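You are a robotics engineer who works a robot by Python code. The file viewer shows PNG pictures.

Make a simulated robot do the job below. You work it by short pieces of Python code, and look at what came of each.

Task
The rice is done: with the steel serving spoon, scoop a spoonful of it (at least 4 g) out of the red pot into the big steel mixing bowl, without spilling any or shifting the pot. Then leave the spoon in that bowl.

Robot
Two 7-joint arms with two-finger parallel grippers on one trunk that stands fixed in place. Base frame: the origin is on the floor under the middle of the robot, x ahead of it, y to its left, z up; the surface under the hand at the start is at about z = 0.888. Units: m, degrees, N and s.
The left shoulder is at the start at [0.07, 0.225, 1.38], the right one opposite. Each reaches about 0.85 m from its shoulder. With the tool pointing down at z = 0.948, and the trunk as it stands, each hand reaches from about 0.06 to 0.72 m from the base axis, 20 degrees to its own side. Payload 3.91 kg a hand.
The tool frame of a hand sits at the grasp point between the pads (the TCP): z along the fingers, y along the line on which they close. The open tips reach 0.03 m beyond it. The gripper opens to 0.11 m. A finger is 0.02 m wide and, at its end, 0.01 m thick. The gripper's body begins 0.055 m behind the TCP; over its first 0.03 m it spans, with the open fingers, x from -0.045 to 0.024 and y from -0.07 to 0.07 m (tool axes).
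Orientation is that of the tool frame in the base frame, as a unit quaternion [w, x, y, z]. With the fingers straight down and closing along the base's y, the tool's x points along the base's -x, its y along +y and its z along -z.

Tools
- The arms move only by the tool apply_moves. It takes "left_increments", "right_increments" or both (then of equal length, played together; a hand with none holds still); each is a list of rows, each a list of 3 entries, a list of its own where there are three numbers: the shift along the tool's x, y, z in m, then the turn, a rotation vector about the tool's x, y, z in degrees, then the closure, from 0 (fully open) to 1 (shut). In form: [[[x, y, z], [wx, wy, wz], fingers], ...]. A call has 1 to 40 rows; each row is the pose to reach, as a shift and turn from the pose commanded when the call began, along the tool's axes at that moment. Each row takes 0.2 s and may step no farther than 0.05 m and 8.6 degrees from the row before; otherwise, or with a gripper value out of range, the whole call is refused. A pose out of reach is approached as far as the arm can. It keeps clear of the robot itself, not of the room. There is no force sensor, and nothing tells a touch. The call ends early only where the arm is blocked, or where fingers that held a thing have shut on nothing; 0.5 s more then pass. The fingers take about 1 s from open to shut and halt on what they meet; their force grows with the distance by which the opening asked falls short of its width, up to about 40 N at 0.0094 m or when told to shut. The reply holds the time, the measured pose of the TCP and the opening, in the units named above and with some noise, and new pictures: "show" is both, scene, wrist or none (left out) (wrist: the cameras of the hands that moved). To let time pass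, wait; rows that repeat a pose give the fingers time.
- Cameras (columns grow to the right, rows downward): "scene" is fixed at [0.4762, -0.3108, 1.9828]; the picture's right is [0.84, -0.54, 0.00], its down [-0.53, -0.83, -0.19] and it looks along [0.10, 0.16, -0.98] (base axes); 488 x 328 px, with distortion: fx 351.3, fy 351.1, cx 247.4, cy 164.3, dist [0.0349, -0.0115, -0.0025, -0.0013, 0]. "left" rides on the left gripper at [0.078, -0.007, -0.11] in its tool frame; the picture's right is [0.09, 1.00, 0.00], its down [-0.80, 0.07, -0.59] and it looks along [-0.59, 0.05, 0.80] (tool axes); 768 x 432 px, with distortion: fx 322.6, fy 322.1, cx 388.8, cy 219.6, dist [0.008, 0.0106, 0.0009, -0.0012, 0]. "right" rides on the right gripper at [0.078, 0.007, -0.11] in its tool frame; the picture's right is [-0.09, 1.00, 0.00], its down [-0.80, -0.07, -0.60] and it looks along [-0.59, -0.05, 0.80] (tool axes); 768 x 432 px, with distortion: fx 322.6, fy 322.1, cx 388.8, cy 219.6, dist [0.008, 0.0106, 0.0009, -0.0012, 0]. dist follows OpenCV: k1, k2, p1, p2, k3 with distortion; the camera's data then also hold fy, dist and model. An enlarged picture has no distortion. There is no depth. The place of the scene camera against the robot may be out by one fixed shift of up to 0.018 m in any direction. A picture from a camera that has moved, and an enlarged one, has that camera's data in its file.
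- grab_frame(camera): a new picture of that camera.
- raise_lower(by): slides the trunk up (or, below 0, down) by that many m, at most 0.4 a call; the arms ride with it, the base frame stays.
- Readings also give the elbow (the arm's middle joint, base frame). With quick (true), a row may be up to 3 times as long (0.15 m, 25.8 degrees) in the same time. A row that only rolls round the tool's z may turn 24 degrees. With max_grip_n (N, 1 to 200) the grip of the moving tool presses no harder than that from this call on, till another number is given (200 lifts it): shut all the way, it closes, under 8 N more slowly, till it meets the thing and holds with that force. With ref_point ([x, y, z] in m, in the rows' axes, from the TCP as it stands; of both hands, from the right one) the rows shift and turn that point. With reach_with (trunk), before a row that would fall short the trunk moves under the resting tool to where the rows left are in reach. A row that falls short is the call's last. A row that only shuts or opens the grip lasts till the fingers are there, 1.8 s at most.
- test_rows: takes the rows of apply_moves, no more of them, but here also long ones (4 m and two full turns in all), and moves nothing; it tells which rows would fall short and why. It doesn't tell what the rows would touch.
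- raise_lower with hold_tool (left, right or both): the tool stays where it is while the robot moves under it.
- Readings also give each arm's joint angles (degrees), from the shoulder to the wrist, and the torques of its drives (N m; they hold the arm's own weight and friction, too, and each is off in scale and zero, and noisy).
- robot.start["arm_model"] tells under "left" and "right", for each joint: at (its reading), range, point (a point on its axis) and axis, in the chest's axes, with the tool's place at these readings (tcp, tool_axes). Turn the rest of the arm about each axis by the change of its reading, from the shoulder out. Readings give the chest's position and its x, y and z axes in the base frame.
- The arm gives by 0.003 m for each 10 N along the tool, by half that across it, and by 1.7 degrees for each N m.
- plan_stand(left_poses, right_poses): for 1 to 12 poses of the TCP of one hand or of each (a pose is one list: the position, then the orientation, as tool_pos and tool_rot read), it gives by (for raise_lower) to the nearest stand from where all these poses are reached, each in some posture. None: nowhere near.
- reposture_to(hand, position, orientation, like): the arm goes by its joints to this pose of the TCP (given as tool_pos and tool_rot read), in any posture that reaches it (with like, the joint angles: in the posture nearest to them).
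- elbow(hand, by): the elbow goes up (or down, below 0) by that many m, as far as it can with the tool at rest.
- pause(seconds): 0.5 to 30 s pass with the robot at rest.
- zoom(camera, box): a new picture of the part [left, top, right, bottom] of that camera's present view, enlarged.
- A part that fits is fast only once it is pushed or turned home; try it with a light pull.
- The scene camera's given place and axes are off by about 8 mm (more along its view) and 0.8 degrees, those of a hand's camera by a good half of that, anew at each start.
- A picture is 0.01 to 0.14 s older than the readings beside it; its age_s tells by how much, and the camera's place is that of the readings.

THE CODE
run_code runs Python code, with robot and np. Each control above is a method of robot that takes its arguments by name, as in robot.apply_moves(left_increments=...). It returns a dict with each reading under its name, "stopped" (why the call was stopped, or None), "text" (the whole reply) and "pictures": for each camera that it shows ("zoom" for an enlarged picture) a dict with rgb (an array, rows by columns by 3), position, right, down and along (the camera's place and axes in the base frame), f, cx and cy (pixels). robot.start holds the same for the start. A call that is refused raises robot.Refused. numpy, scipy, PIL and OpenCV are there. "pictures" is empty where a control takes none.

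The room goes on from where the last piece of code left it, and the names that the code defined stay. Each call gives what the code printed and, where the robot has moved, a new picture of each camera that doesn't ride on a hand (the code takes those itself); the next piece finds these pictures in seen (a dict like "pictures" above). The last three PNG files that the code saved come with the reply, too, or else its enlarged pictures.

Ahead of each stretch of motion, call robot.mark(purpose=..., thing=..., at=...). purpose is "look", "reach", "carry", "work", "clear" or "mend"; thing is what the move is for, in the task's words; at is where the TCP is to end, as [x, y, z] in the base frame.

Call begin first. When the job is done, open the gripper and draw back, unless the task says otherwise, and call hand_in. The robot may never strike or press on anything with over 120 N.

Request:
begin()

```text
The code runs in /workdir/runs/start0.
clock: 0.0
left_tool_pos: [0.4992, 0.1127, 1.3596]
left_tool_rot: [-0.001, 0.0, 1.0, 0.001]
left_opening: 0.1102
left_joint angles: [142.5, 16.7, -123.0, 85.0, -83.3, 50.1, 146.2]
left_joint torques: [14.27, -1.14, 4.97, -5.63, 0.15, 0.24, -0.07]
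left_elbow: [0.255, 0.2932, 1.6037]
right_tool_pos: [0.4412, -0.3431, 1.2691]
right_tool_rot: [-0.001, 0.001, 1.0, 0.001]
right_opening: 0.11
right_joint angles: [-14.5, 141.3, 14.0, 110.4, -61.2, 42.3, 135.4]
right_joint torques: [10.75, 7.75, 4.63, -5.56, -0.02, -0.11, -0.03]
right_elbow: [0.1476, -0.4098, 1.6055]
trunk travel left (down, up): [-0.875, 0.065]
chest position: [0.005, -0.0017, 1.3796]
chest axes: [[1.0, -0.0002, -0.0038], [0.0002, 1.0, 0.001], [0.0038, -0.001, 1.0]]
at 0 s; pictures: scene
```

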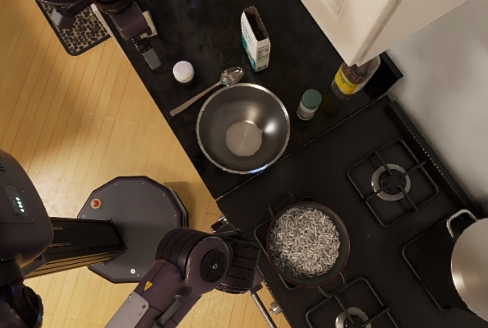

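```python
from PIL import Image
import cv2, json
print(robot.start.keys())
print(robot.start['arm_model'])
def save(p,name):
    Image.fromarray(np.asarray(p['rgb']).astype(np.uint8)).save(name)
def info(p): print({k:(v if k!='rgb' else v.shape) for k,v in p.items()})
P0={}
for c in ['scene','left','right']:
    r=robot.grab_frame(camera=c); P0[c]=r['pictures'][c]; info(P0[c]); 
save(P0['left'],'l0.png');save(P0['right'],'r0.png')
r=robot.zoom(camera='scene',box=[150,40,350,200]);Z1=r['pictures']['zoom'];info(Z1);save(Z1,'z1.png')
```

```text
dict_keys(['stopped', 'text', 'clock', 'left_tool_pos', 'left_tool_rot', 'left_opening', 'left_joint angles', 'left_joint torques', 'left_elbow', 'right_tool_pos', 'right_tool_rot', 'right_opening', 'right_joint angles', 'right_joint torques', 'right_elbow', 'trunk travel left (down, up)', 'chest position', 'chest axes', 'pictures', 'arm_model'])
{'left': {'at': [142.5, 16.75, -122.97, 85.04, -83.28, 50.13, 146.2], 'range': [[-66.0, 170.0], [-23.0, 147.0], [-147.0, 147.0], [2.0, 144.0], [-84.0, 84.0], [-115.0, 115.0], [-172.0, 172.0]], 'point': [[0.0648, 0.1564, 0.0003], [0.0648, 0.2264, 0.0002], [0.117, 0.2524, 0.0688], [0.2504, 0.297, 0.226], [0.4397, 0.0831, 0.2214], [0.4879, 0.1151, 0.1736], [0.4882, 0.115, 0.1186]], 'axis': [[0.0, -1.0, 0.001], [-0.7956, 0.0006, 0.6058], [-0.5801, -0.2889, -0.7616], [0.5725, 0.5205, -0.6335], [-0.5279, -0.3573, -0.7705], [-0.5561, 0.8311, -0.0044], [-0.0064, 0.001, 1.0]], 'slides': [False, False, False, False, False, False, False], 'tcp': [0.4891, 0.1149, -0.0164], 'tool_axes': [[-1.0, 0.0001, -0.0064], [0.0001, 1.0, -0.001], [0.0064, -0.001, -1.0]]}, 'right': {'at': [-14.47, 141.32, 14.01, 110.45, -61.19, 42.32, 135.39], 'range': [[-66.0, 170.0], [-23.0, 147.0], [-147.0, 147.0], [2.0, 144.0],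 [-84.0, 84.0], [-115.0, 115.0], [-172.0, 172.0]], 'point': [[0.0648, -0.1536, 0.0006], [0.0648, -0.2236, 0.0007], [0.0821, -0.2798, 0.0688], [0.142, -0.4071, 0.226], [0.3944, -0.3049, 0.1395], [0.4306, -0.3404, 0.0843], [0.431, -0.3405, 0.0293]], 'axis': [[0.0, -1.0, 0.001], [-0.9692, 0.0003, 0.2462], [0.1922, -0.6241, 0.7573], [-0.0853, 0.7581, 0.6465], [0.5216, -0.5189, 0.6773], [0.7027, 0.7114, 0.0038], [0.0065, -0.0011, -1.0]], 'slides': [False, False, False, False, False, False, False], 'tcp': [0.4319, -0.3406, -0.1057], 'tool_axes': [[-1.0, 0.0007, -0.0065], [0.0007, 1.0, -0.0011], [0.0065, -0.0011, -1.0]]}}
{'position': array([ 0.4762, -0.3108,  1.9828]), 'right': array([ 0.8435, -0.5371,  0.    ]), 'down': array([-0.5275, -0.8283, -0.1889]), 'along': array([ 0.1015,  0.1594, -0.982 ]), 'f': 351.3, 'cx': 247.4, 'cy': 164.3, 'fy': 351.1, 'dist': array([ 0.0349, -0.0115, -0.0025, -0.0013,  0.    ]), 'model': 'radial', 'age_s': 0.027, 'rgb': (328, 488, 3)}
{'position': array([0.4228, 0.1038, 1.4689]), 'right': array([-0.089 ,  0.9961, -0.0012]), 'down': array([0.8006, 0.0723, 0.5949]), 'along': array([ 0.5925,  0.052 , -0.8039]), 'f': 322.6, 'cx': 388.8, 'cy': 219.6, 'fy': 322.1, 'dist': array([ 0.008 ,  0.0106,  0.0009, -0.0012,  0.    ]), 'model': 'radial', 'age_s': 0.034, 'rgb': (432, 768, 3)}
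{'position': array([ 0.3641, -0.3372,  1.3789]), 'right': array([8.970e-02, 9.959e-01, 1.000e-04]), 'down': array([ 0.8015, -0.0722,  0.5935]), 'along': array([ 0.5911, -0.0531, -0.8049]), 'f': 322.6, 'cx': 388.8, 'cy': 219.6, 'fy': 322.1, 'dist': array([ 0.008 ,  0.0106,  0.0009, -0.0012,  0.    ]), 'model': 'radial', 'age_s': 0.026, 'rgb': (432, 768, 3)}
{'position': array([ 0.4762, -0.3108,  1.9828]), 'right': array([ 0.8435, -0.5371,  0.    ]), 'down': array([-0.5275, -0.8283, -0.1889]), 'along': array([ 0.1015,  0.1594, -0.982 ]), 'f': 722.0, 'cx': 238.4, 'cy': 253.9, 'age_s': 0.027, 'rgb': (327, 488, 3)}
at 0 s; pictures: l0.png, r0.png, z1.png
```

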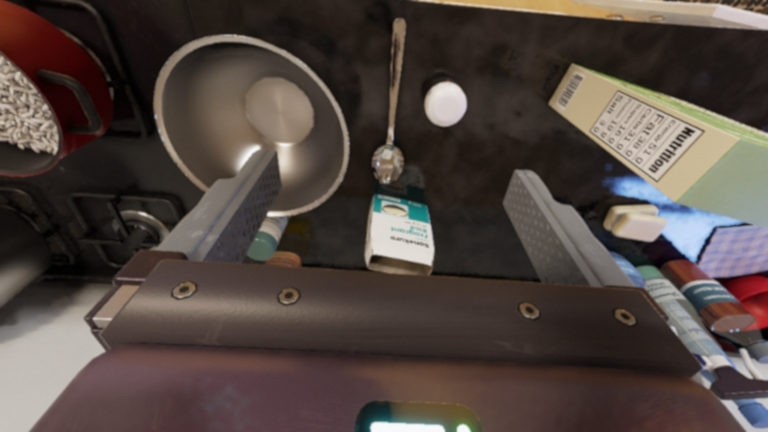

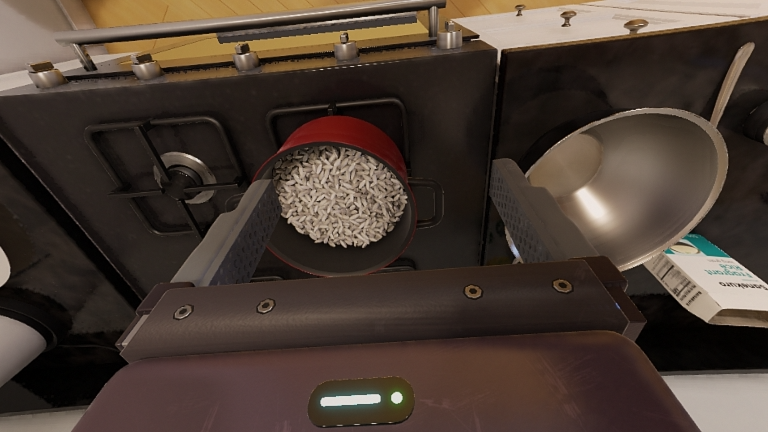

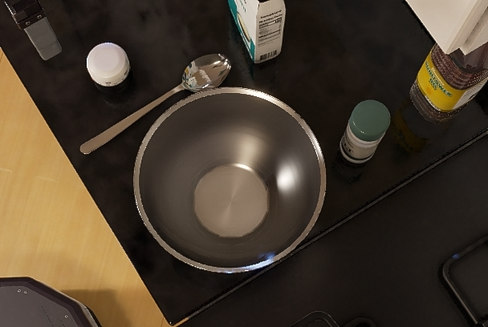

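```python
def zoom(cam,box,name):
    r=robot.zoom(camera=cam,box=box);z=r['pictures']['zoom'];save(z,name);return z
Z2=zoom('scene',[160,55,260,125],'z2.png');info(Z2)
Z3=zoom('left',[280,0,500,200],'z3.png');info(Z3)
Z4=zoom('scene',[245,185,365,305],'z4.png');info(Z4)
```

```text
{'position': array([ 0.4762, -0.3108,  1.9828]), 'right': array([ 0.8435, -0.5371,  0.    ]), 'down': array([-0.5275, -0.8283, -0.1889]), 'along': array([ 0.1015,  0.1594, -0.982 ]), 'f': 1652.5, 'cx': 419.0, 'cy': 511.5, 'age_s': 0.027, 'rgb': (327, 488, 3)}
{'position': array([0.4228, 0.1038, 1.4689]), 'right': array([-0.089 ,  0.9961, -0.0012]), 'down': array([0.8006, 0.0723, 0.5949]), 'along': array([ 0.5925,  0.052 , -0.8039]), 'f': 704.3, 'cx': 381.0, 'cy': 478.0, 'age_s': 0.034, 'rgb': (435, 768, 3)}
{'position': array([ 0.4762, -0.3108,  1.9828]), 'right': array([ 0.8435, -0.5371,  0.    ]), 'down': array([-0.5275, -0.8283, -0.1889]), 'along': array([ 0.1015,  0.1594, -0.982 ]), 'f': 961.1, 'cx': 86.7, 'cy': -56.8, 'age_s': 0.027, 'rgb': (327, 488, 3)}
at 0 s; pictures: z2.png, z3.png, z4.png
```

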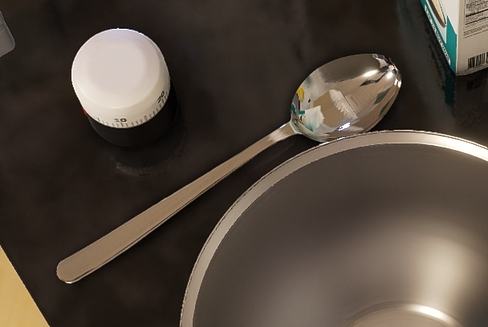

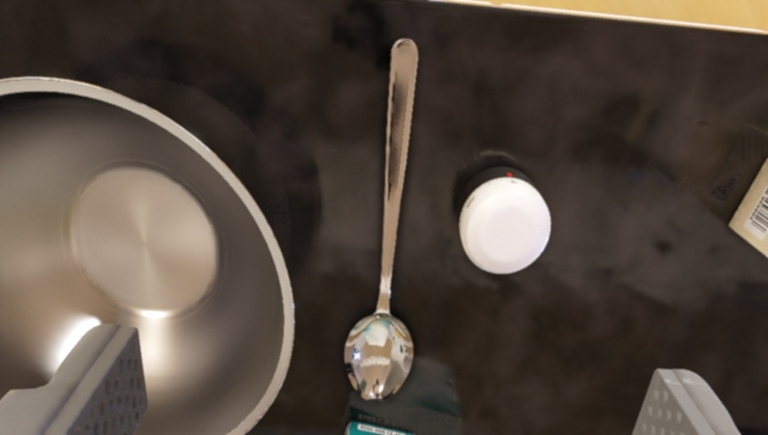

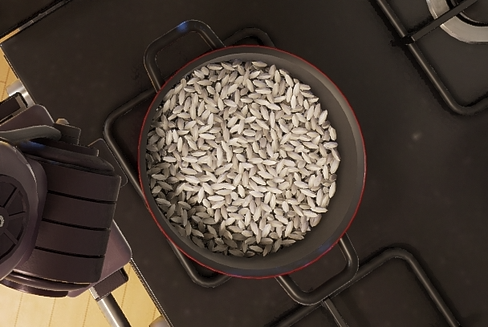

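```python
from scipy.spatial.transform import Rotation as Rot
from scipy.optimize import least_squares
def ray(p,u,v):
    fx=p['f'];fy=p.get('fy',fx)
    if 'dist' in p and p['dist'] is not None:
        K=np.array([[fx,0,p['cx']],[0,fy,p['cy']],[0,0,1]])
        x,y=cv2.undistortPoints(np.array([[[u,v]]],float),K,np.array(p['dist'],float))[0,0]
    else: x=(u-p['cx'])/fx;y=(v-p['cy'])/fy
    d=x*p['right']+y*p['down']+p['along'];return np.array(p['position']),d/np.linalg.norm(d)
def proj(p,X):
    X=np.atleast_2d(X)-p['position']
    x=X@p['right']/(X@p['along']);y=X@p['down']/(X@p['along'])
    if 'dist' in p and p['dist'] is not None:
        k1,k2,p1,p2,k3=p['dist'];r2=x*x+y*y;s=1+k1*r2+k2*r2*r2+k3*r2**3
        x,y=x*s+2*p1*x*y+p2*(r2+2*x*x),y*s+p1*(r2+2*y*y)+2*p2*x*y
    return np.c_[p['f']*x+p['cx'],p.get('fy',p['f'])*y+p['cy']]
def atz(p,u,v,z):
    o,d=ray(p,u,v);return o+d*(z-o[2])/d[2]
def tri(obs):
    A=np.zeros((3,3));b=np.zeros(3);rs=[ray(*o) for o in obs]
    for o,d in rs:
        M=np.eye(3)-np.outer(d,d);A+=M;b+=M@o
    X=np.linalg.solve(A,b)
    return X,[round(float(np.linalg.norm(np.cross(X-o,d))),4) for o,d in rs]
np.set_printoptions(precision=4,suppress=True)
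Z5=zoom('right',[220,100,460,290],'z5.png');info(Z5)
Z6=zoom('right',[480,20,768,290],'z6.png');info(Z6)
Z7=zoom('left',[0,0,360,230],'z7.png');info(Z7)
print(tri([(Z2,57,275),(Z3,405,39),(P0['right'],752,43)]))
print(tri([(Z3,405,39),(P0['right'],752,43)]))
print(tri([(Z2,398,65),(Z3,376,400)]))
print(tri([(Z2,293,128),(Z3,383,312)]))
for uv in [(405,39),(383,312),(376,400),(345,355),(414,355)]: print(atz(Z3,*uv,0.895))
for uv in [(57,275),(293,128),(398,65)]: print(atz(Z2,*uv,0.895))
```

```text
{'position': array([ 0.3641, -0.3372,  1.3789]), 'right': array([0.0897, 0.9959, 0.0001]), 'down': array([ 0.8015, -0.0722,  0.5935]), 'along': array([ 0.5911, -0.0531, -0.8049]), 'f': 738.5, 'cx': 494.6, 'cy': 274.0, 'age_s': 0.026, 'rgb': (435, 768, 3)}
{'position': array([ 0.3641, -0.3372,  1.3789]), 'right': array([0.0897, 0.9959, 0.0001]), 'down': array([ 0.8015, -0.0722,  0.5935]), 'along': array([ 0.5911, -0.0531, -0.8049]), 'f': 520.8, 'cx': 140.9, 'cy': 321.5, 'age_s': 0.026, 'rgb': (435, 768, 3)}
{'position': array([0.4228, 0.1038, 1.4689]), 'right': array([-0.089 ,  0.9961, -0.0012]), 'down': array([0.8006, 0.0723, 0.5949]), 'along': array([ 0.5925,  0.052 , -0.8039]), 'f': 612.1, 'cx': 736.8, 'cy': 415.3, 'age_s': 0.034, 'rgb': (435, 768, 3)}
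(array([0.47  , 0.1271, 0.9023]), [0.0093, 0.0051, 0.0084])
(array([0.4714, 0.1228, 0.8993]), [0.0048, 0.0048])
(array([0.738 , 0.1283, 0.9297]), [0.0027, 0.0027])
(array([0.6528, 0.1262, 0.9352]), [0.002, 0.002])
[0.467  0.1238 0.895 ]
[0.6681 0.1268 0.895 ]
[0.7557 0.1282 0.895 ]
[0.7119 0.0965 0.895 ]
[0.7063 0.1582 0.895 ]
[0.4673 0.1398 0.895 ]
[0.6613 0.1444 0.895 ]
[0.7488 0.1449 0.895 ]
at 0 s; pictures: z5.png, z6.png, z7.png
```

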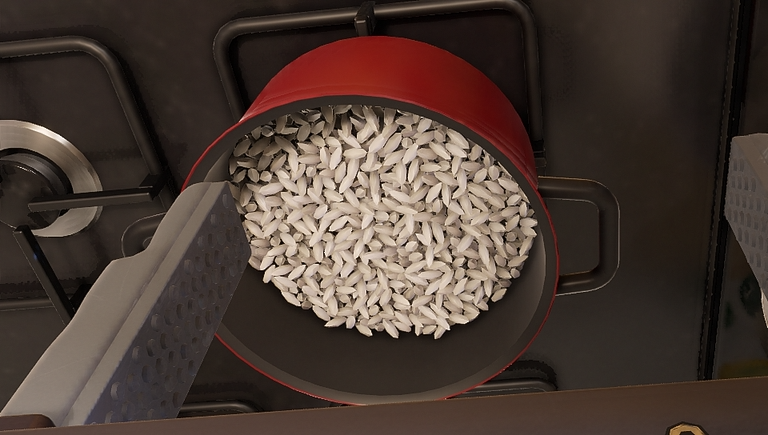

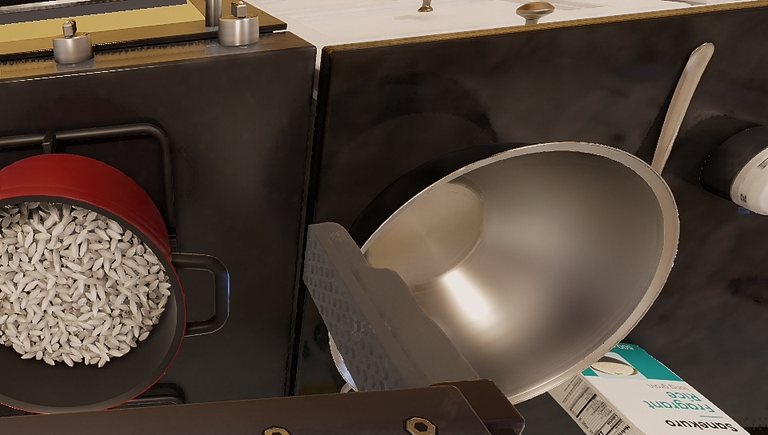

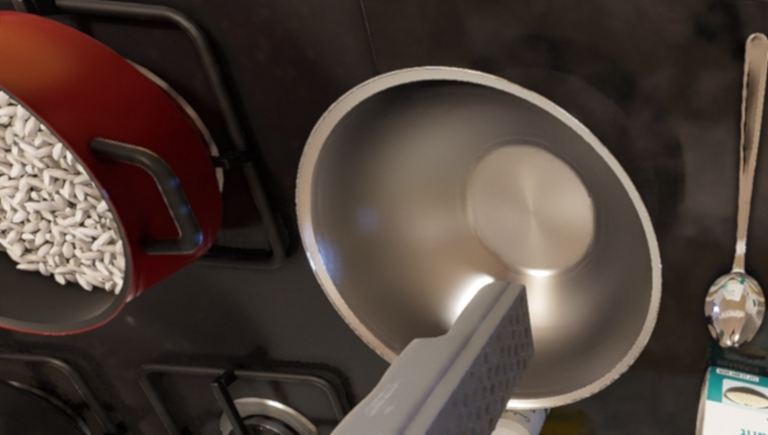

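```python
def fitcirc(obs,x0):
    def res(q):
        r=[]
        for p,pts in obs:
            for uv in pts:
                X=atz(p,*uv,q[2]); r.append(np.hypot(X[0]-q[0],X[1]-q[1])-q[3])
        return r
    s=least_squares(res,x0);return s.x,np.std(s.fun)
potR=[(558,260),(548,315),(500,370),(440,397),(330,95),(400,100),(460,120),(520,170),(250,117),(184,185),(240,358),(300,393)]
potL=[(20,97),(70,144),(110,200),(132,270),(120,312),(60,336),(5,329)]
potS=[(250,45),(367,160),(250,277),(138,160),(170,80),(333,80),(333,243),(172,243)]
bowlL=[(430,65),(296,190),(330,105),(340,315),(661,280),(560,103),(620,170),(630,366),(540,407),(310,262)]
bowlR=[(570,141),(680,228),(650,167),(470,162),(400,208),(640,325),(560,380)]
bowlS=[(230,87),(134,180),(326,180),(230,272),(162,115),(298,113),(298,246),(162,246)]
print('pot LR',fitcirc([(Z5,potR),(Z7,potL)],[.6,-.4,1.0,.1]))
print('pot LRS',fitcirc([(Z5,potR),(Z7,potL),(Z4,potS)],[.6,-.4,1.0,.1]))
print('bowl LR',fitcirc([(Z6,bowlR),(Z7,bowlL)],[.6,-.1,1.0,.1]))
print('bowl LRS',fitcirc([(Z6,bowlR),(Z7,bowlL),(Z1,bowlS)],[.6,-.1,1.0,.1]))
def fit1(p,pts,z):
    X=np.array([atz(p,*uv,z) for uv in pts])
    s=least_squares(lambda q:np.hypot(X[:,0]-q[0],X[:,1]-q[1])-q[2],[*X.mean(0)[:2],.1]);return s.x,round(np.std(s.fun),4)
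for z in [1.0,1.02,1.04,1.06]:
    print(z,fit1(Z5,potR,z),fit1(Z7,potL,z),fit1(Z4,potS,z))
for z in [0.98,1.0,1.02]:
    print(z,fit1(Z6,bowlR,z),fit1(Z7,bowlL,z),fit1(Z1,bowlS,z))
```

```text
pot LR (array([ 0.6078, -0.4319,  1.0345,  0.1091]), np.float64(0.0025708490702032825))
pot LRS (array([ 0.5998, -0.4242,  1.0439,  0.1075]), np.float64(0.004871743795290119))
bowl LR (array([ 0.6272, -0.0711,  1.0268,  0.1321]), np.float64(0.0028155298639299187))
bowl LRS (array([ 0.6241, -0.0675,  1.0296,  0.1309]), np.float64(0.004604692798521344))
1.0 (array([ 0.6347, -0.4426,  0.1206]), np.float64(0.0011)) (array([ 0.6159, -0.4766,  0.1206]), np.float64(0.0004)) (array([ 0.5996, -0.4246,  0.1135]), np.float64(0.0012))
1.02 (array([ 0.6204, -0.437 ,  0.1143]), np.float64(0.001)) (array([ 0.6076, -0.4518,  0.1154]), np.float64(0.0004)) (array([ 0.5971, -0.4223,  0.1112]), np.float64(0.0011))
1.04 (array([ 0.6061, -0.4314,  0.1079]), np.float64(0.001)) (array([ 0.5994, -0.4271,  0.1103]), np.float64(0.0004)) (array([ 0.5946, -0.42  ,  0.1089]), np.float64(0.0011))
1.06 (array([ 0.5919, -0.4259,  0.1015]), np.float64(0.0009)) (array([ 0.5912, -0.4023,  0.1051]), np.float64(0.0004)) (array([ 0.5921, -0.4177,  0.1066]), np.float64(0.0011))
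0.98 (array([ 0.6646, -0.0361,  0.1482]), np.float64(0.0023)) (array([ 0.6463, -0.0891,  0.1475]), np.float64(0.0013)) (array([ 0.6304, -0.0469,  0.139 ]), np.float64(0.0006))
1.0 (array([ 0.6495, -0.0512,  0.1408]), np.float64(0.0022)) (array([ 0.6372, -0.0812,  0.1415]), np.float64(0.0012)) (array([ 0.6273, -0.0521,  0.1363]), np.float64(0.0006))
1.02 (array([ 0.6344, -0.0663,  0.1334]), np.float64(0.0021)) (array([ 0.6281, -0.0733,  0.1354]), np.float64(0.0012)) (array([ 0.6242, -0.0574,  0.1335]), np.float64(0.0006))
at 0 s; pictures: none, as the robot has not moved
```

```python
ZR=zoom('right',[280,150,410,250],'a.png');info(ZR)
ZRs=zoom('right',[690,35,768,135],'b.png');info(ZRs)
ZLp=zoom('left',[0,30,120,180],'c.png');info(ZLp)
for z in [0.96,0.97,0.98,0.99,1.0]:
    print(z,[round(float(np.linalg.norm(atz(Z5,*uv,z)[:2]-[.6061,-.4314])),4) for uv in [(390,337),(480,312),(525,265),(300,305),(265,278),(440,335)]])
```

```text
{'position': array([ 0.3641, -0.3372,  1.3789]), 'right': array([0.0897, 0.9959, 0.0001]), 'down': array([ 0.8015, -0.0722,  0.5935]), 'along': array([ 0.5911, -0.0531, -0.8049]), 'f': 1401.8, 'cx': 573.7, 'cy': 302.9, 'age_s': 0.026, 'rgb': (435, 768, 3)}
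{'position': array([ 0.3641, -0.3372,  1.3789]), 'right': array([0.0897, 0.9959, 0.0001]), 'down': array([ 0.8015, -0.0722,  0.5935]), 'along': array([ 0.5911, -0.0531, -0.8049]), 'f': 1422.4, 'cx': -944.3, 'cy': 800.4, 'age_s': 0.026, 'rgb': (435, 768, 3)}
{'position': array([0.4228, 0.1038, 1.4689]), 'right': array([-0.089 ,  0.9961, -0.0012]), 'down': array([0.8006, 0.0723, 0.5949]), 'along': array([ 0.5925,  0.052 , -0.8039]), 'f': 950.3, 'cx': 1143.9, 'cy': 549.3, 'age_s': 0.034, 'rgb': (435, 768, 3)}
0.96 [0.1184, 0.1123, 0.1067, 0.1115, 0.11, 0.1204]
0.97 [0.1096, 0.1057, 0.103, 0.1032, 0.1026, 0.1122]
0.98 [0.1007, 0.0993, 0.0996, 0.0949, 0.0954, 0.1042]
0.99 [0.0919, 0.0932, 0.0967, 0.0866, 0.0885, 0.0963]
1.0 [0.0831, 0.0875, 0.0942, 0.0785, 0.0817, 0.0886]
at 0 s; pictures: a.png, b.png, c.png
```

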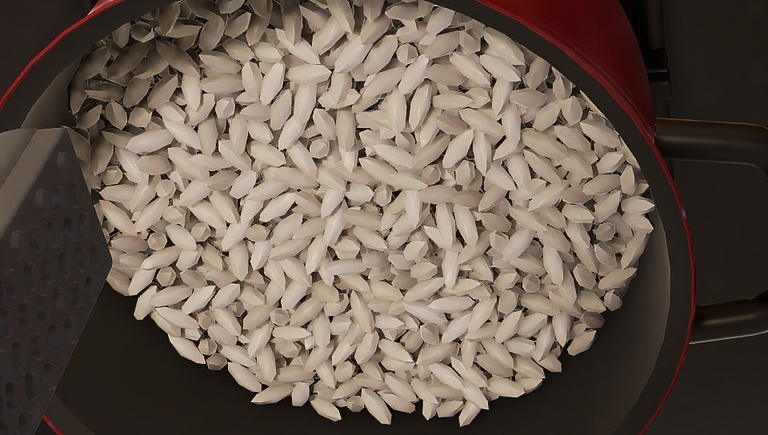

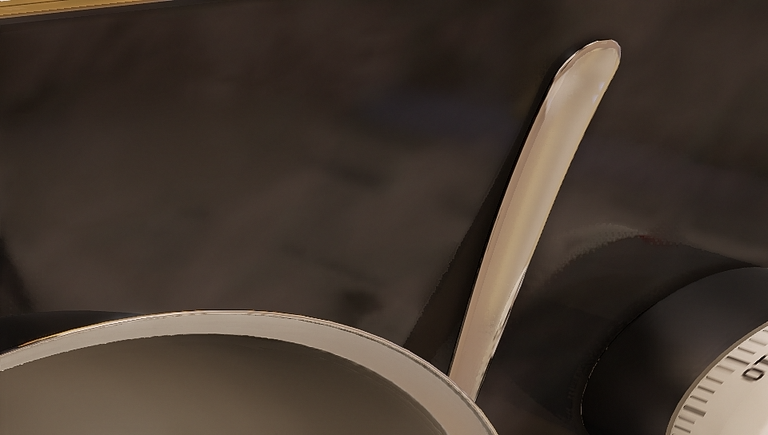

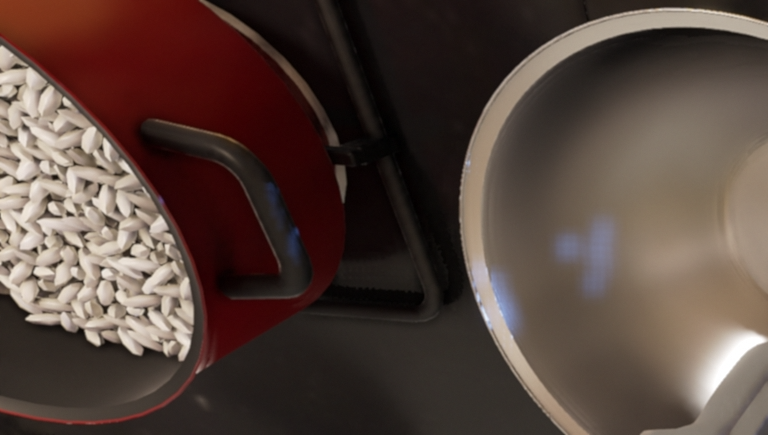

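```python
for z in [0.91,0.92,0.93,0.94,0.95]:
    print(z,np.linalg.norm(atz(ZLp,345,225,z)[:2]-[.5994,-.4271]),np.linalg.norm(atz(Z5,375,37,z)[:2]-[.6061,-.4314]))
ZS1=zoom('scene',[166,62,247,118],'a.png');info(ZS1)
ZS2=zoom('left',[340,10,440,105],'b.png');info(ZS2)
ZS3=zoom('left',[340,95,440,190],'c.png');info(ZS3)
def ortho(p,x0,x1,y0,y1,z,res=0.0003):
    xs=np.arange(x0,x1,res);ys=np.arange(y1,y0,-res)
    X,Y=np.meshgrid(xs,ys);uv=proj(p,np.c_[X.ravel(),Y.ravel(),np.full(X.size,z)]).astype(np.float32)
    return cv2.remap(np.asarray(p['rgb']).astype(np.uint8),uv[:,0].reshape(X.shape),uv[:,1].reshape(X.shape),cv2.INTER_CUBIC)
a=ortho(ZS1,.45,.78,.10,.19,.888);b=np.maximum(ortho(ZS2,.45,.78,.08,.17,.888),ortho(ZS3,.45,.78,.08,.17,.888));c=ortho(ZRs,.45,.78,.09,.18,.888)
Image.fromarray(np.vstack([a,b,c])).save('o.png');print(a.shape)
```

```text
0.91 0.09124289278176467 0.09165256192287262
0.92 0.09682432317442333 0.09496068548502365
0.93 0.1028836323423252 0.098299742355384
0.94 0.10934140213332426 0.1016666847353343
0.95 0.11613117930933507 0.1050588316211569
{'position': array([ 0.4762, -0.3108,  1.9828]), 'right': array([ 0.8435, -0.5371,  0.    ]), 'down': array([-0.5275, -0.8283, -0.1889]), 'along': array([ 0.1015,  0.1594, -0.982 ]), 'f': 2062.0, 'cx': 482.7, 'cy': 597.8, 'age_s': 0.027, 'rgb': (327, 488, 3)}
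{'position': array([0.4228, 0.1038, 1.4689]), 'right': array([-0.089 ,  0.9961, -0.0012]), 'down': array([0.8006, 0.0723, 0.5949]), 'along': array([ 0.5925,  0.052 , -0.8039]), 'f': 1485.8, 'cx': 378.1, 'cy': 963.1, 'age_s': 0.034, 'rgb': (435, 768, 3)}
{'position': array([0.4228, 0.1038, 1.4689]), 'right': array([-0.089 ,  0.9961, -0.0012]), 'down': array([0.8006, 0.0723, 0.5949]), 'along': array([ 0.5925,  0.052 , -0.8039]), 'f': 1475.6, 'cx': 378.4, 'cy': 570.5, 'age_s': 0.034, 'rgb': (435, 768, 3)}
(300, 1101, 3)
at 0 s; pictures: b.png, c.png, o.png
```

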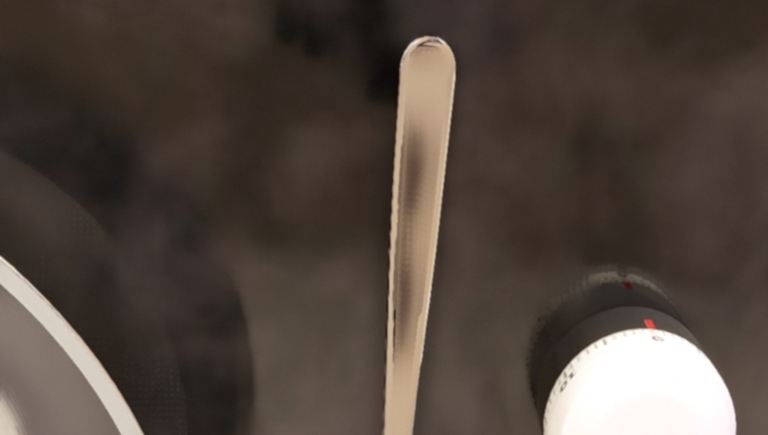

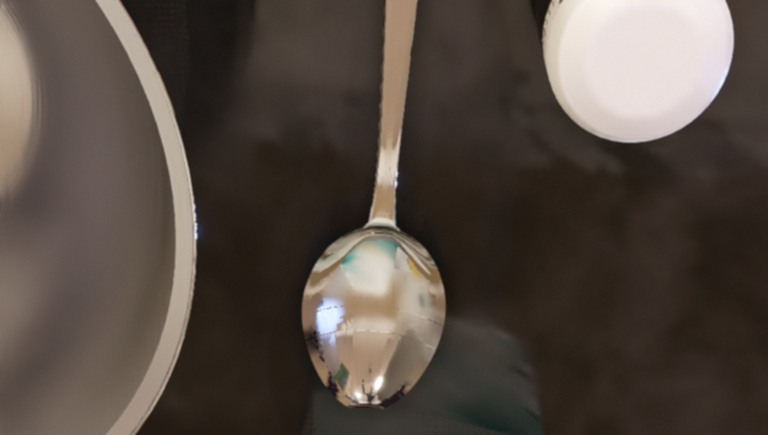

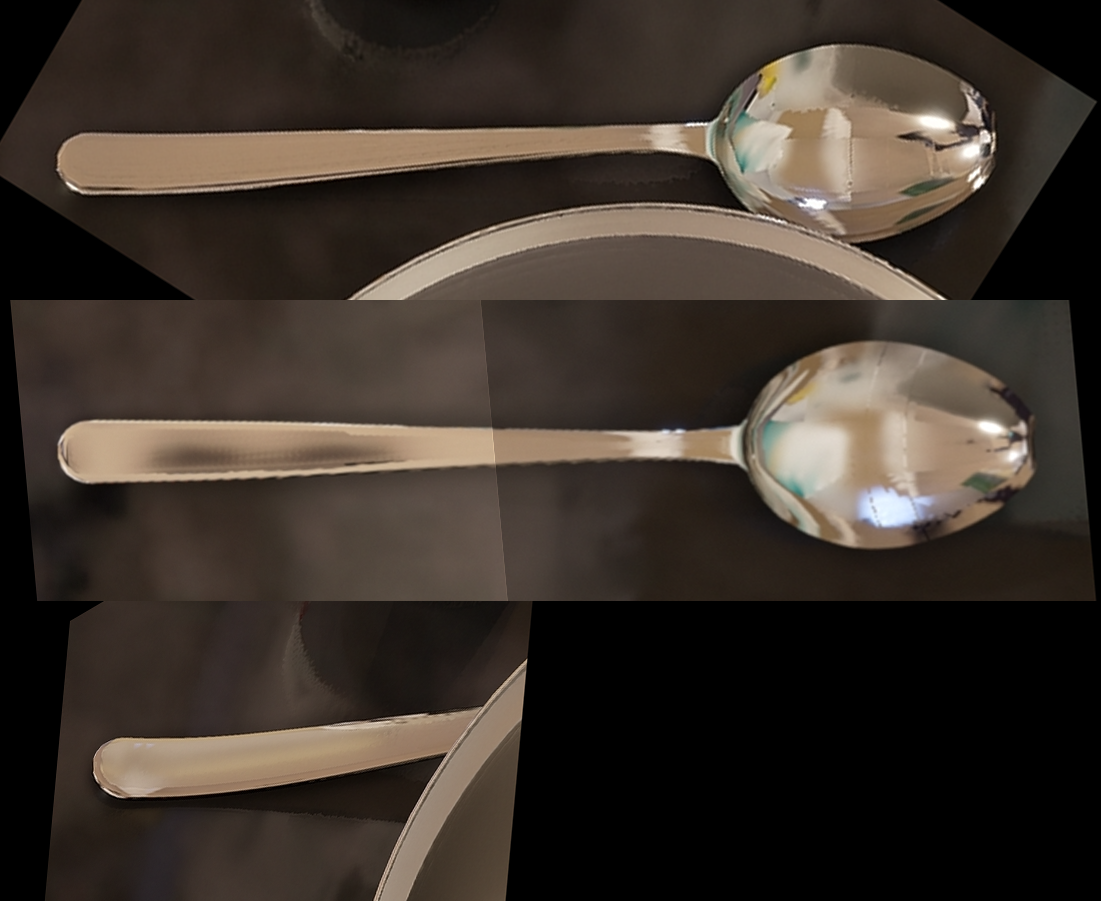

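```python
S=robot.start
def q2R(q): return Rot.from_quat([q[1],q[2],q[3],q[0]]).as_matrix()
def R2q(R):
    q=Rot.from_matrix(R).as_quat();return [q[3],q[0],q[1],q[2]]
p0=np.array(S['right_tool_pos']);R0=q2R(S['right_tool_rot'])
F1=zoom('right',[170,160,310,300],'a.png');F2=zoom('right',[470,140,610,280],'b.png')
def fing(p,y,res=0.0002):
    xs=np.arange(-.03,.03,res);zs=np.arange(-.04,.045,res)
    X,Z=np.meshgrid(xs,zs);W=p0+np.c_[X.ravel(),np.full(X.size,y),Z.ravel()]@R0.T
    uv=proj(p,W).astype(np.float32)
    im=cv2.remap(np.asarray(p['rgb']).astype(np.uint8),uv[:,0].reshape(X.shape),uv[:,1].reshape(X.shape),cv2.INTER_CUBIC)
    im=np.clip(im*1.6,0,255).astype(np.uint8)
    for x in [-.01,0,.01]:
        for z in [0,.01,.02,.03]: cv2.circle(im,(int((x+.03)/res),int((z+.04)/res)),2,(0,255,0),-1)
    return im
Image.fromarray(np.hstack([fing(F1,-.055),fing(F2,.055)])).save('c.png')
RD=np.diag([-1.,1,-1])
def Rt(tilt,yaw=0,roll=0):
    return Rot.from_euler('z',yaw,degrees=True).as_matrix()@Rot.from_euler('y',-tilt,degrees=True).as_matrix()@RD
def rows_from(pc,Rc,poses):
    return [[list(map(float,Rc.T@(p-pc))),list(map(float,Rot.from_matrix(Rc.T@R).as_rotvec(degrees=True))),float(g)] for p,R,g in poses]
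A=np.array
t=robot.test_rows(right_increments=rows_from(p0,R0,[(A([.42,-.1,1.1]),Rt(15),.3),(A([.47,.125,1.02]),Rt(22),.6),(A([.545,.125,.921]),Rt(22),.6),(A([.44,.1,1.09]),Rt(22),1),(A([.42,-.43,1.14]),Rt(0),1),(A([.45,-.43,1.15]),Rt(-25),1),(A([.52,-.43,1.08]),Rt(-6),1),(A([.45,-.43,1.1]),Rt(22),1),(A([.45,-.07,1.1]),Rt(22),1),(A([.54,-.07,1.1]),Rt(-40),1)]))
print(t['text'])
```

```text
right hand would fall short: row 1, 2, 3, 4, 5, 9, 10 (row 1: joint 1, 7 at its end (1 is at the shoulder); short by 0.046 m and 2.0 degrees; no clear posture reaches the last pose from here; it does with the tool turned by [12.0, 0.0, -10.0] degrees about the base axes; with reach_with the robot looks for a place from which the rows are in reach)
at 0 s; pictures: scene, a.png, b.png, c.png
```

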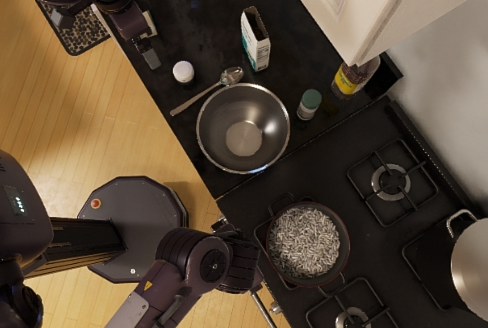

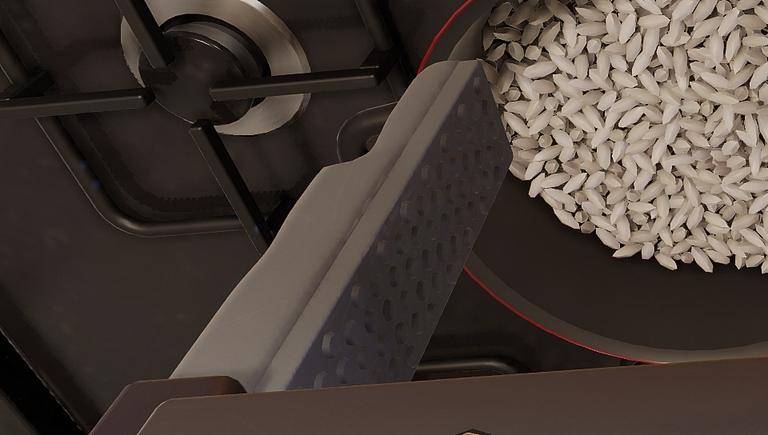

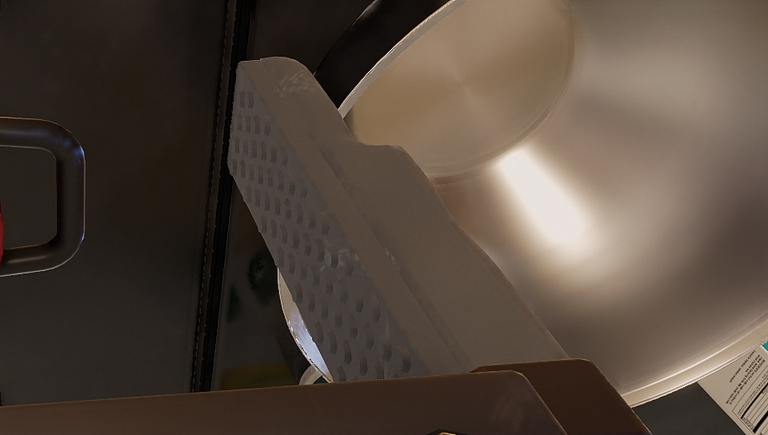

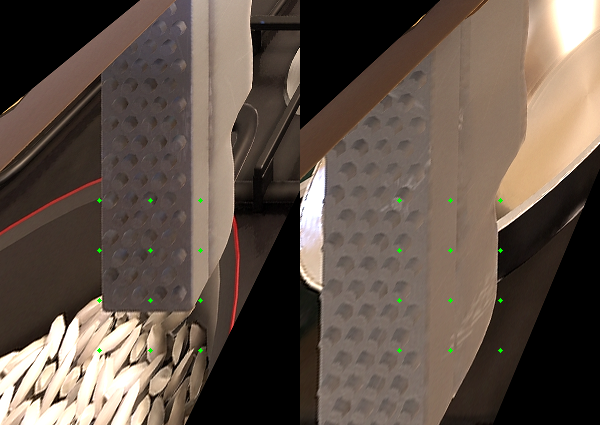

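```python
G1=zoom('left',[165,135,305,275],'a.png');G2=zoom('left',[480,155,620,295],'b.png')
def corr(p,tp,tR,c):
    q=dict(p);dR=tR@Rot.from_rotvec(c[3:6],degrees=True).as_matrix()@tR.T
    q['position']=p['position']+tR@c[:3]
    for k in ['right','down','along']: q[k]=dR@p[k]
    return q
def fres(c,tp,tR,data,w,xc,zt,yh):
    r=[]
    for p,sy,cp,cm,ep,em in data:
        q=corr(p,tp,tR,c)
        for sx,cc,ee in [(1,cp,ep),(-1,cm,em)]:
            a=proj(q,tp+tR@A([xc+sx*w/2,sy*yh,zt]))[0];b=proj(q,tp+tR@A([xc+sx*w/2,sy*yh,-.03]))[0]
            r+=list((a-cc)/2.5);d=(b-a)/np.linalg.norm(b-a);e=A(ee)-a;r.append((d[0]*e[1]-d[1]*e[0])/2.5)
    return r
dR_=[(F1,-1,(478,59),(514,160),(287,387),(411,380)),(F2,1,(236,61),(227,165),(425,375),(333,380))]
def f(x): return fres(x[:6],p0,R0,dR_,*x[6:])+list(x[:3]/.004)+list(x[3:6]/.35)+[(x[6]-.02)/.001,x[7]/.001,(x[8]-.03)/.001,(x[9]-.055)/.0005]
s=least_squares(f,[0]*6+[.02,0,.03,.055],x_scale=[.001]*3+[.1]*3+[.001]*4);print(s.x,s.fun)
AM=S['arm_model']
def fk(h,q,ch=None):
    m=AM[h];T=np.eye(4);pts=[]
    for i in range(7):
        ax=A(m['axis'][i]);ax=ax/np.linalg.norm(ax);pt=A(m['point'][i])
        pts.append(T[:3,:3]@pt+T[:3,3])
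        Ri=Rot.from_rotvec(ax*np.radians(q[i]-m['at'][i])).as_matrix();Ti=np.eye(4);Ti[:3,:3]=Ri;Ti[:3,3]=pt-Ri@pt;T=T@Ti
    ch=ch or S;C=A(ch['chest axes']).T;cp=A(ch['chest position'])
    return cp+C@(T[:3,:3]@A(m['tcp'])+T[:3,3]),C@T[:3,:3]@A(m['tool_axes']).T,cp+A(pts)@C.T
print(fk('right',S['right_joint angles']));print(fk('left',S['left_joint angles']))
```

```text
[ 0.0056  0.0046 -0.0028 -0.4391  0.1361  0.4326  0.0193 -0.0004  0.0302
  0.0548] [ 0.0871  0.1374 -0.1202 -0.4131 -1.0281  0.2531  0.7948 -0.0279  0.2773
  0.0144  0.5273 -0.8206  1.4092  1.1552 -0.7096 -1.2546  0.3889  1.236
 -0.6551 -0.3523  0.1774 -0.411 ]
(array([ 0.4366, -0.3425,  1.2718]), array([[-1.    ,  0.002 ,  0.0029],
       [ 0.002 ,  1.    , -0.0001],
       [-0.0029, -0.0001, -1.    ]]), array([[ 0.0698, -0.1553,  1.3798],
       [ 0.0698, -0.2253,  1.3798],
       [ 0.0873, -0.2816,  1.4478],
       [ 0.1479, -0.4091,  1.6045],
       [ 0.4001, -0.3071,  1.5172],
       [ 0.436 , -0.3425,  1.4619],
       [ 0.4362, -0.3426,  1.4068]]))
(array([0.4943, 0.1132, 1.3614]), array([[-1.    , -0.0003,  0.0031],
       [-0.0003,  1.    ,  0.0011],
       [-0.0031,  0.0011, -1.    ]]), array([[0.0698, 0.1547, 1.3798],
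       [0.0698, 0.2247, 1.3798],
       [0.1223, 0.2505, 1.4482],
       [0.2564, 0.2948, 1.605 ],
       [0.4457, 0.0809, 1.5994],
       [0.4937, 0.113 , 1.5514],
       [0.4938, 0.113 , 1.4964]]))
at 0 s; pictures: a.png, b.png
```

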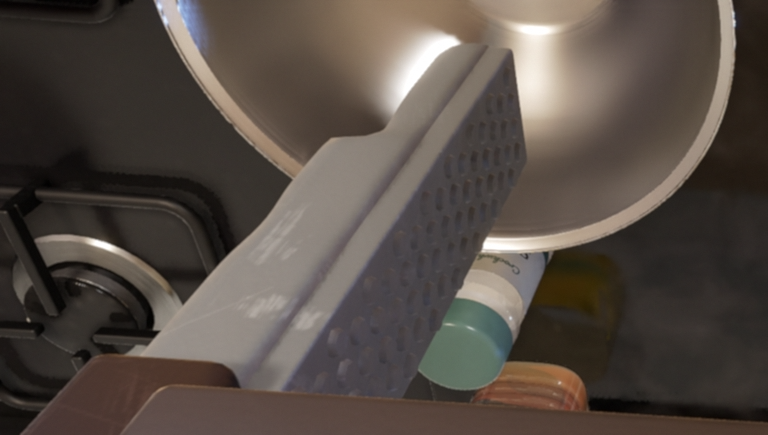

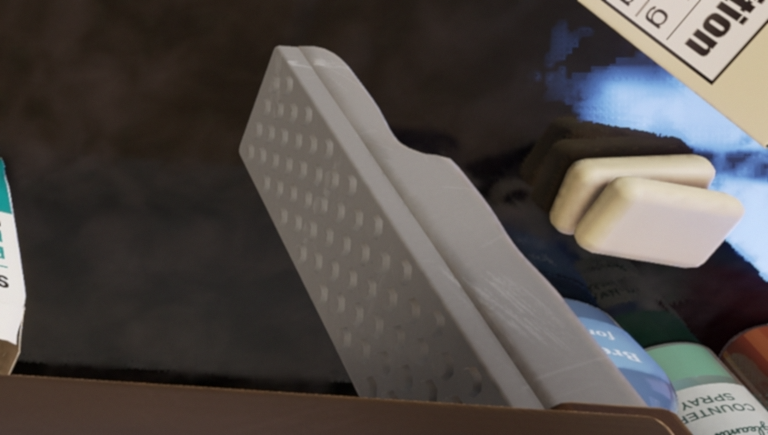

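```python
pl0=A(S['left_tool_pos']);Rl0=q2R(S['left_tool_rot'])
dL_=[(G1,-1,(512,48),(527,160),(283,390),(404,395)),(G2,1,(276,44),(238,150),(507,404),(358,396))]
def op(p,u,v,y1,v0): return tuple(proj(p,A([.45+u*.0003,y1-(v-v0)*.0003,.888]))[0])
pts={'end':[('S',ZS1,op(ZS1,57,163,.19,0)),('L',ZS2,op(ZS2,58,452,.17,300)),('R',ZRs,op(ZRs,94,767,.18,600))],
 'tip':[('S',ZS1,op(ZS1,996,143,.19,0)),('L',ZS3,op(ZS3,1035,444,.17,300))],
 'neck':[('S',ZS1,op(ZS1,718,141,.19,0)),('L',ZS3,op(ZS3,748,445,.17,300))],
 'bb':[('S',Z1,(231,200)),('L',Z3,(145,240)),('R',Z6,(424,239))],
 'cc':[('S',Z1,(170,326)),('R',Z6,(322,49))]}
names=list(pts)
def unpack(x): return dict(R=x[0:6],L=x[6:12],S=x[12:18]),x[18:22],x[22:26],x[26:30],x[30:].reshape(-1,3)
FR=dict(R=(p0,R0),L=(pl0,Rl0),S=(np.zeros(3),np.eye(3)))
def ba(x):
    c,fg,pot,bowl,X=unpack(x);r=[]
    r+=fres(c['R'],p0,R0,dR_,*fg)+fres(c['L'],pl0,Rl0,dL_,*fg)
    for k in 'RL': r+=list(c[k][:3]/.004)+list(c[k][3:]/.35)
    r+=list(c['S'][:3]/.009)+list(c['S'][3:]/.6)
    r+=[(fg[0]-.02)/.001,fg[1]/.0007,(fg[2]-.03)/.001,(fg[3]-.055)/.0005]
    for q,obs in [(pot,[('R',Z5,potR),('L',Z7,potL),('S',Z4,potS)]),(bowl,[('R',Z6,bowlR[:5]),('L',Z7,bowlL),('S',Z1,bowlS)])]:
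        for k,p,uvs in obs:
            pp=corr(p,*FR[k],c[k])
            for uv in uvs:
                Y=atz(pp,*uv,q[2]);r.append((np.hypot(*(Y[:2]-q[:2]))-q[3])/.0015)
    for n,Xi in zip(names,X):
        for k,p,uv in pts[n]:
            o,d=ray(corr(p,*FR[k],c[k]),*uv);r+=list(np.cross(Xi-o,d)/(.002 if n in('bb','cc') else .0007))
    r+=[(X[0,2]-.891)/.002,(X[3,2]-.891)/.003,(X[4,2]-.888)/.003]
    return r
x0=np.r_[np.zeros(18),.02,0,.03,.055,.603,-.43,1.04,.109,.628,-.07,1.025,.133,.468,.125,.891,.75,.128,.9,.665,.127,.9,.628,-.07,.89,.44,-.2,.888]
s=least_squares(ba,x0,x_scale='jac');CAL,FG,POT,BOWL,X=unpack(s.x);print(CAL,FG,POT,BOWL,X,sep='\n');print(np.std(s.fun),np.abs(s.fun).max())
```

```text
{'R': array([ 0.0042,  0.0056, -0.0008,  0.037 ,  0.5177,  0.5451]), 'L': array([-0.0015, -0.001 ,  0.007 , -0.1528, -0.347 ,  0.0686]), 'S': array([ 0.0015, -0.0047,  0.0001, -0.3738, -0.322 ,  0.4608])}
[ 0.019  -0.0001  0.0311  0.0542]
[ 0.6044 -0.4311  1.0292  0.1106]
[ 0.6278 -0.0689  1.0241  0.1326]
[[ 0.4715  0.1249  0.8958]
 [ 0.7456  0.1254  0.9163]
 [ 0.6645  0.1253  0.9159]
 [ 0.6299 -0.0677  0.8943]
 [ 0.4476 -0.185   0.8868]]
0.7556031309180082 2.4212240763074044
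at 0 s; pictures: none, as the robot has not moved
```

```python
import time
def rodr(ax,a):
    K=A([[0,-ax[2],ax[1]],[ax[2],0,-ax[0]],[-ax[1],ax[0],0]]);return np.eye(3)+np.sin(a)*K+(1-np.cos(a))*K@K
AX={h:A(AM[h]['axis'])/np.linalg.norm(AM[h]['axis'],axis=1)[:,None] for h in AM};PT={h:A(AM[h]['point']) for h in AM}
def fkJ(h,q,dz=0):
    m=AM[h];R=A(S['chest axes']).T;t=A(S['chest position'])+[0,0,dz];P=[];Ax=[]
    for i in range(7):
        P.append(R@PT[h][i]+t);Ax.append(R@AX[h][i]);Ri=rodr(AX[h][i],np.radians(q[i]-m['at'][i]));t=t+R@(PT[h][i]-Ri@PT[h][i]);R=R@Ri
    p=R@A(m['tcp'])+t;P=A(P);Ax=A(Ax)
    return p,R@A(m['tool_axes']).T,np.r_[np.cross(Ax,p-P).T,Ax.T*.2],P
def ik(h,p,R,q0,dz=0,it=60):
    lo,hi=A(AM[h]['range']).T;q=np.clip(A(q0,float),lo,hi)
    for k in range(it):
        pp,RR,J,P=fkJ(h,q,dz);e=np.r_[p-pp,.2*Rot.from_matrix(R@RR.T).as_rotvec()]
        if np.linalg.norm(e)<3e-4: return q,P
        dq=np.degrees(J.T@np.linalg.solve(J@J.T+1e-4*np.eye(6),e));dq*=min(1,25/np.abs(dq).max());q=np.clip(q+dq,lo,hi)
    return None,None
def marg(h,q): lo,hi=A(AM[h]['range']).T;return np.minimum(q-lo,hi-q).min()
rng=np.random.default_rng(0)
def survey(h,p,R,dz=0,n=60):
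    lo,hi=A(AM[h]['range']).T;out=[]
    for i in range(n):
        q,P=ik(h,A(p),R,rng.uniform(lo,hi),dz)
        if q is not None and all(np.abs(q-o[0]).max()>22 for o in out): out.append((q,P[3]))
    print(h,p)
    for q,e in sorted(out,key=lambda o:o[0][0]): print('   ',np.round(q).astype(int),np.round(e,2),round(marg(h,q)))
t0=time.time()
for p,R in [([.545,.125,.921],Rt(22)),([.44,.1,1.09],Rt(22)),([.45,-.43,1.15],Rt(-23)),([.52,-.43,1.08],Rt(-6)),([.45,-.43,1.1],Rt(22)),([.45,-.07,1.1],Rt(22)),([.52,-.07,1.07],Rt(-20))]: survey('right',p,R)
print(time.time()-t0)
```

```text
right [0.545, 0.125, 0.921]
    [ 29 -17 -48  54  18 -70  33] [ 0.22 -0.12  1.14] 6
    [ 37 -11 -55  53 -19 -70  74] [ 0.26 -0.15  1.16] 12
    [ 57 -12 -79  43 -53 -49 122] [ 0.31 -0.14  1.22] 11
    [  76  -22 -124   42  -54  -10  161] [ 0.33 -0.1   1.3 ] 1
right [0.44, 0.1, 1.09]
    [  20  -11  -43   99  -33 -107   75] [ 0.18 -0.15  1.11] 8
    [  25   -5  -54  100    0 -106   54] [ 0.21 -0.19  1.12] 9
    [  32   -2  -64   99   29 -107   36] [ 0.24 -0.2   1.13] 8
    [ 109  -10 -115   93  -66   -5 -167] [ 0.35 -0.15  1.47] 5
    [ 129  -23 -132   98  -40   10 -151] [ 0.29 -0.09  1.54] 0
right [0.45, -0.43, 1.15]
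    [-56 140  26  75 -84  44 103] [ 0.28 -0.41  1.5 ] 0
    [ 107   -5  114   75   84   44 -153] [ 0.36 -0.22  1.46] 0
    [ 122    0  136   84   51   60 -172] [ 0.33 -0.24  1.53] 0
    [129   5 147  87  27  64 172] [ 0.31 -0.26  1.55] 0
right [0.52, -0.43, 1.08]
    [-56 145  12  78 -43  40 129] [ 0.29 -0.39  1.5 ] 2
    [  92   -7  101   66   84   11 -149] [ 0.37 -0.21  1.39] 0
    [  97   53 -110   66  -84   11  102] [ 0.27 -0.45  1.4 ] 0
    [ 109   -1  129   75   59   33 -164] [ 0.36 -0.23  1.46] 8
right [0.45, -0.43, 1.1]
    [-62  89  56 112 -64 -10 108] [ 0.08 -0.53  1.37] 4
    [-23 137 -19 116 -13   5 134] [ 0.17 -0.44  1.57] 10
    [ -2  68  12 109 -84 -23 101] [ 0.09 -0.5   1.27] 0
    [   8   12   20  114   50 -111  -65] [ 0.13 -0.3   1.09] 4
    [  17   -8   43  116   -9 -107  -35] [ 0.17 -0.2   1.1 ] 8
    [ 25  92 -33 112 -61  -9 109] [ 0.08 -0.53  1.39] 23
    [  33  -16   63  114  -52 -112  -13] [ 0.23 -0.16  1.14] 3
    [ 63  91 -70 112 -62 -10 109] [ 0.08 -0.53  1.38] 22
    [ 93  91 -99 112 -63 -10 109] [ 0.08 -0.53  1.38] 21
    [ 118   91 -124  112  -64  -10  108] [ 0.08 -0.53  1.37] 20
    [130   2 136 115  41   0 162] [ 0.31 -0.25  1.56] 10
right [0.45, -0.07, 1.1]
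    [   4  -23   -4  117  -69 -115   64] [ 0.11 -0.11  1.11] 0
    [   6    1  -24  121  -19 -107   42] [ 0.12 -0.22  1.08] 8
    [  22   20  -50  120   41 -109   12] [ 0.19 -0.31  1.12] 6
    [ 137   -2 -147  121  -29   -1 -162] [ 0.28 -0.2   1.59] 0
right [0.52, -0.07, 1.07]
    [  96    2 -120   53  -84   38  136] [ 0.37 -0.22  1.4 ] 0
4.561718463897705
at 0 s; pictures: none, as the robot has not moved
```

```python
lo,hi=A(AM['right']['range']).T
def swiv(P):
    s,e,w=P[1],P[3],P[4];n=(w-s)/np.linalg.norm(w-s);d=A([0,0,-1.]);d=d-n*(d@n);d/=np.linalg.norm(d);o=np.cross(d,n)
    return np.degrees(np.arctan2((e-s)@o,(e-s)@d))
seeds=[[37,-11,-55,53,-19,-70,74],[25,-5,-54,100,0,-106,54],[10,20,-10,100,0,-90,20],[20,45,-30,100,-40,-60,70],[25,80,-33,100,-61,-9,109],[-14,141,14,110,-61,42,135],[-20,120,-10,90,-40,10,120],[60,30,-70,80,-60,-30,110],[90,40,-100,80,-60,0,130],[20,0,20,90,0,-90,0],[110,20,-120,80,-50,20,150],[40,20,-30,70,-30,-80,0]]
def sols(p,R,dz=0):
    out=[]
    for sd in seeds:
      for rep in range(2):
        q,P=ik('right',A(p),R,A(sd)+rep*rng.normal(0,15,7),dz,it=40)
        if q is not None: out.append((swiv(P),marg('right',q),q,P))
    return sorted(out,key=lambda o:o[0])
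def Rs(yaw,pitch,roll=0): return Rot.from_euler('ZYX',[yaw,pitch,roll],degrees=True).as_matrix()
TIP0=A([.747,.125,.904])
def gripfor(t,xg=.55):
    R=Rt(t);tipc=A([xg,.125,.890+.01*np.sin(np.radians(t))]);return tipc-.03*R[:,2],R
def tcp_for(tip,Rsp,t):
    g,R=gripfor(t);return A(tip)+Rsp@(g-TIP0),Rsp@R
def summ(p,R,dz=0):
    o=[x for x in sols(p,R,dz) if x[1]>4]
    if not o: return '      --      '
    b=max(o,key=lambda x:x[1]);return '%4d..%3d(%3d:%2d)'%(o[0][0],o[-1][0],b[0],b[1])
pc=A([.604,-.431,0]);bc=A([.628,-.069,0])
for t in [25,40]:
    g,R=gripfor(t);print('tilt',t,'grasp',summ(g,R),'pre',summ(g-.08*R[:,2],R),'lift',summ([.47,.11,1.08],R))
    for yaw in [0,25,50,75,100]:
        d=A([np.cos(np.radians(yaw)),np.sin(np.radians(yaw)),0]);Z=A([0,0,1.])
        ks=[(pc-.02*d+1.06*Z,Rs(yaw,40)),(pc+.97*Z,Rs(yaw,45)),(pc+.08*d+.96*Z,Rs(yaw,30)),(pc+.06*d+1.07*Z,Rs(yaw,0)),(bc+.04*d+1.07*Z,Rs(yaw,0)),(bc+.04*d+.94*Z,Rs(yaw,40,60)),(bc+.04*d+.94*Z,Rs(yaw,40,-60)),(bc+.04*d+.895*Z,Rs(yaw,42))]
        print(yaw,' | '.join(summ(*tcp_for(a,b,t)) for a,b in ks))
```

```text
tilt 25 grasp   14..106( 38:15) pre   19.. 94( 24:16) lift    4.. 25( 21:14)
0  141..143(141: 6) |       --       |  137..148(137: 7) |  -45..138(100:30) |    0.. 20( 16:13) |   49.. 85( 58:12) |       --       |  131..139(131:15)
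25       --       |       --       |  145..149(145: 7) |  -25..129(111:40) |  -16..118( 97:24) |   95..113(111:26) |       --       |  141..144(141: 6)
50       --       |       --       |  118..126(126: 9) |   83..144(104:19) |  -21..137( 99:31) |       --       |   30..145( 52:13) |       --      
75       --       |    0..134(  9: 7) |   -8..135( -7:12) |  -26..-25(-26:14) |   75..126(107:29) |       --       |   63..126( 83:37) |  130..130(130: 4)
100    8.. 12(  9:21) | -129.. 20( 19:27) |    0.. 13(  3:24) |       --       |  -36..138(-33:12) |       --       |   47..114( 51:45) |    7..140(  7:13)
tilt 40 grasp   23.. 96( 55:21) pre   34.. 81( 49:26) lift   24.. 45( 42:21)
0  123..134(130:15) |  135..142(135:14) |   -5..146(132:20) |   32..129( 70:25) |   17.. 43( 25:20) |   45.. 59( 50:12) |       --       |  110..128(110:12)
25  143..146(143: 9) |  143..150(143:11) |  101..142(138:19) |  -43..133(103:45) |   25..134( 59:18) |   76..107( 89:26) |  152..152(152: 4) |  103..130(128:16)
50  143..156(143:11) |  155..155(155: 5) |  -16..153(109:15) |   89..134(106:31) |   52..132( 84:33) |  126..128(126:16) |   36..132( 45:27) |  103..139(110:10)
75       --       |  -13..137(  4: 6) |  -21..136(-18:14) |       --       |   64..126(105:36) |       --       |   27..119( 55:36) |  -10..131(119:15)
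100       --       |    2..  5(  2:18) |   -9..175( -9: 6) |       --       |  -45..142(-44:11) |       --       |  -22..120( 88:49) |   -8..133( -8:14)
at 0 s; pictures: none, as the robot has not moved
```

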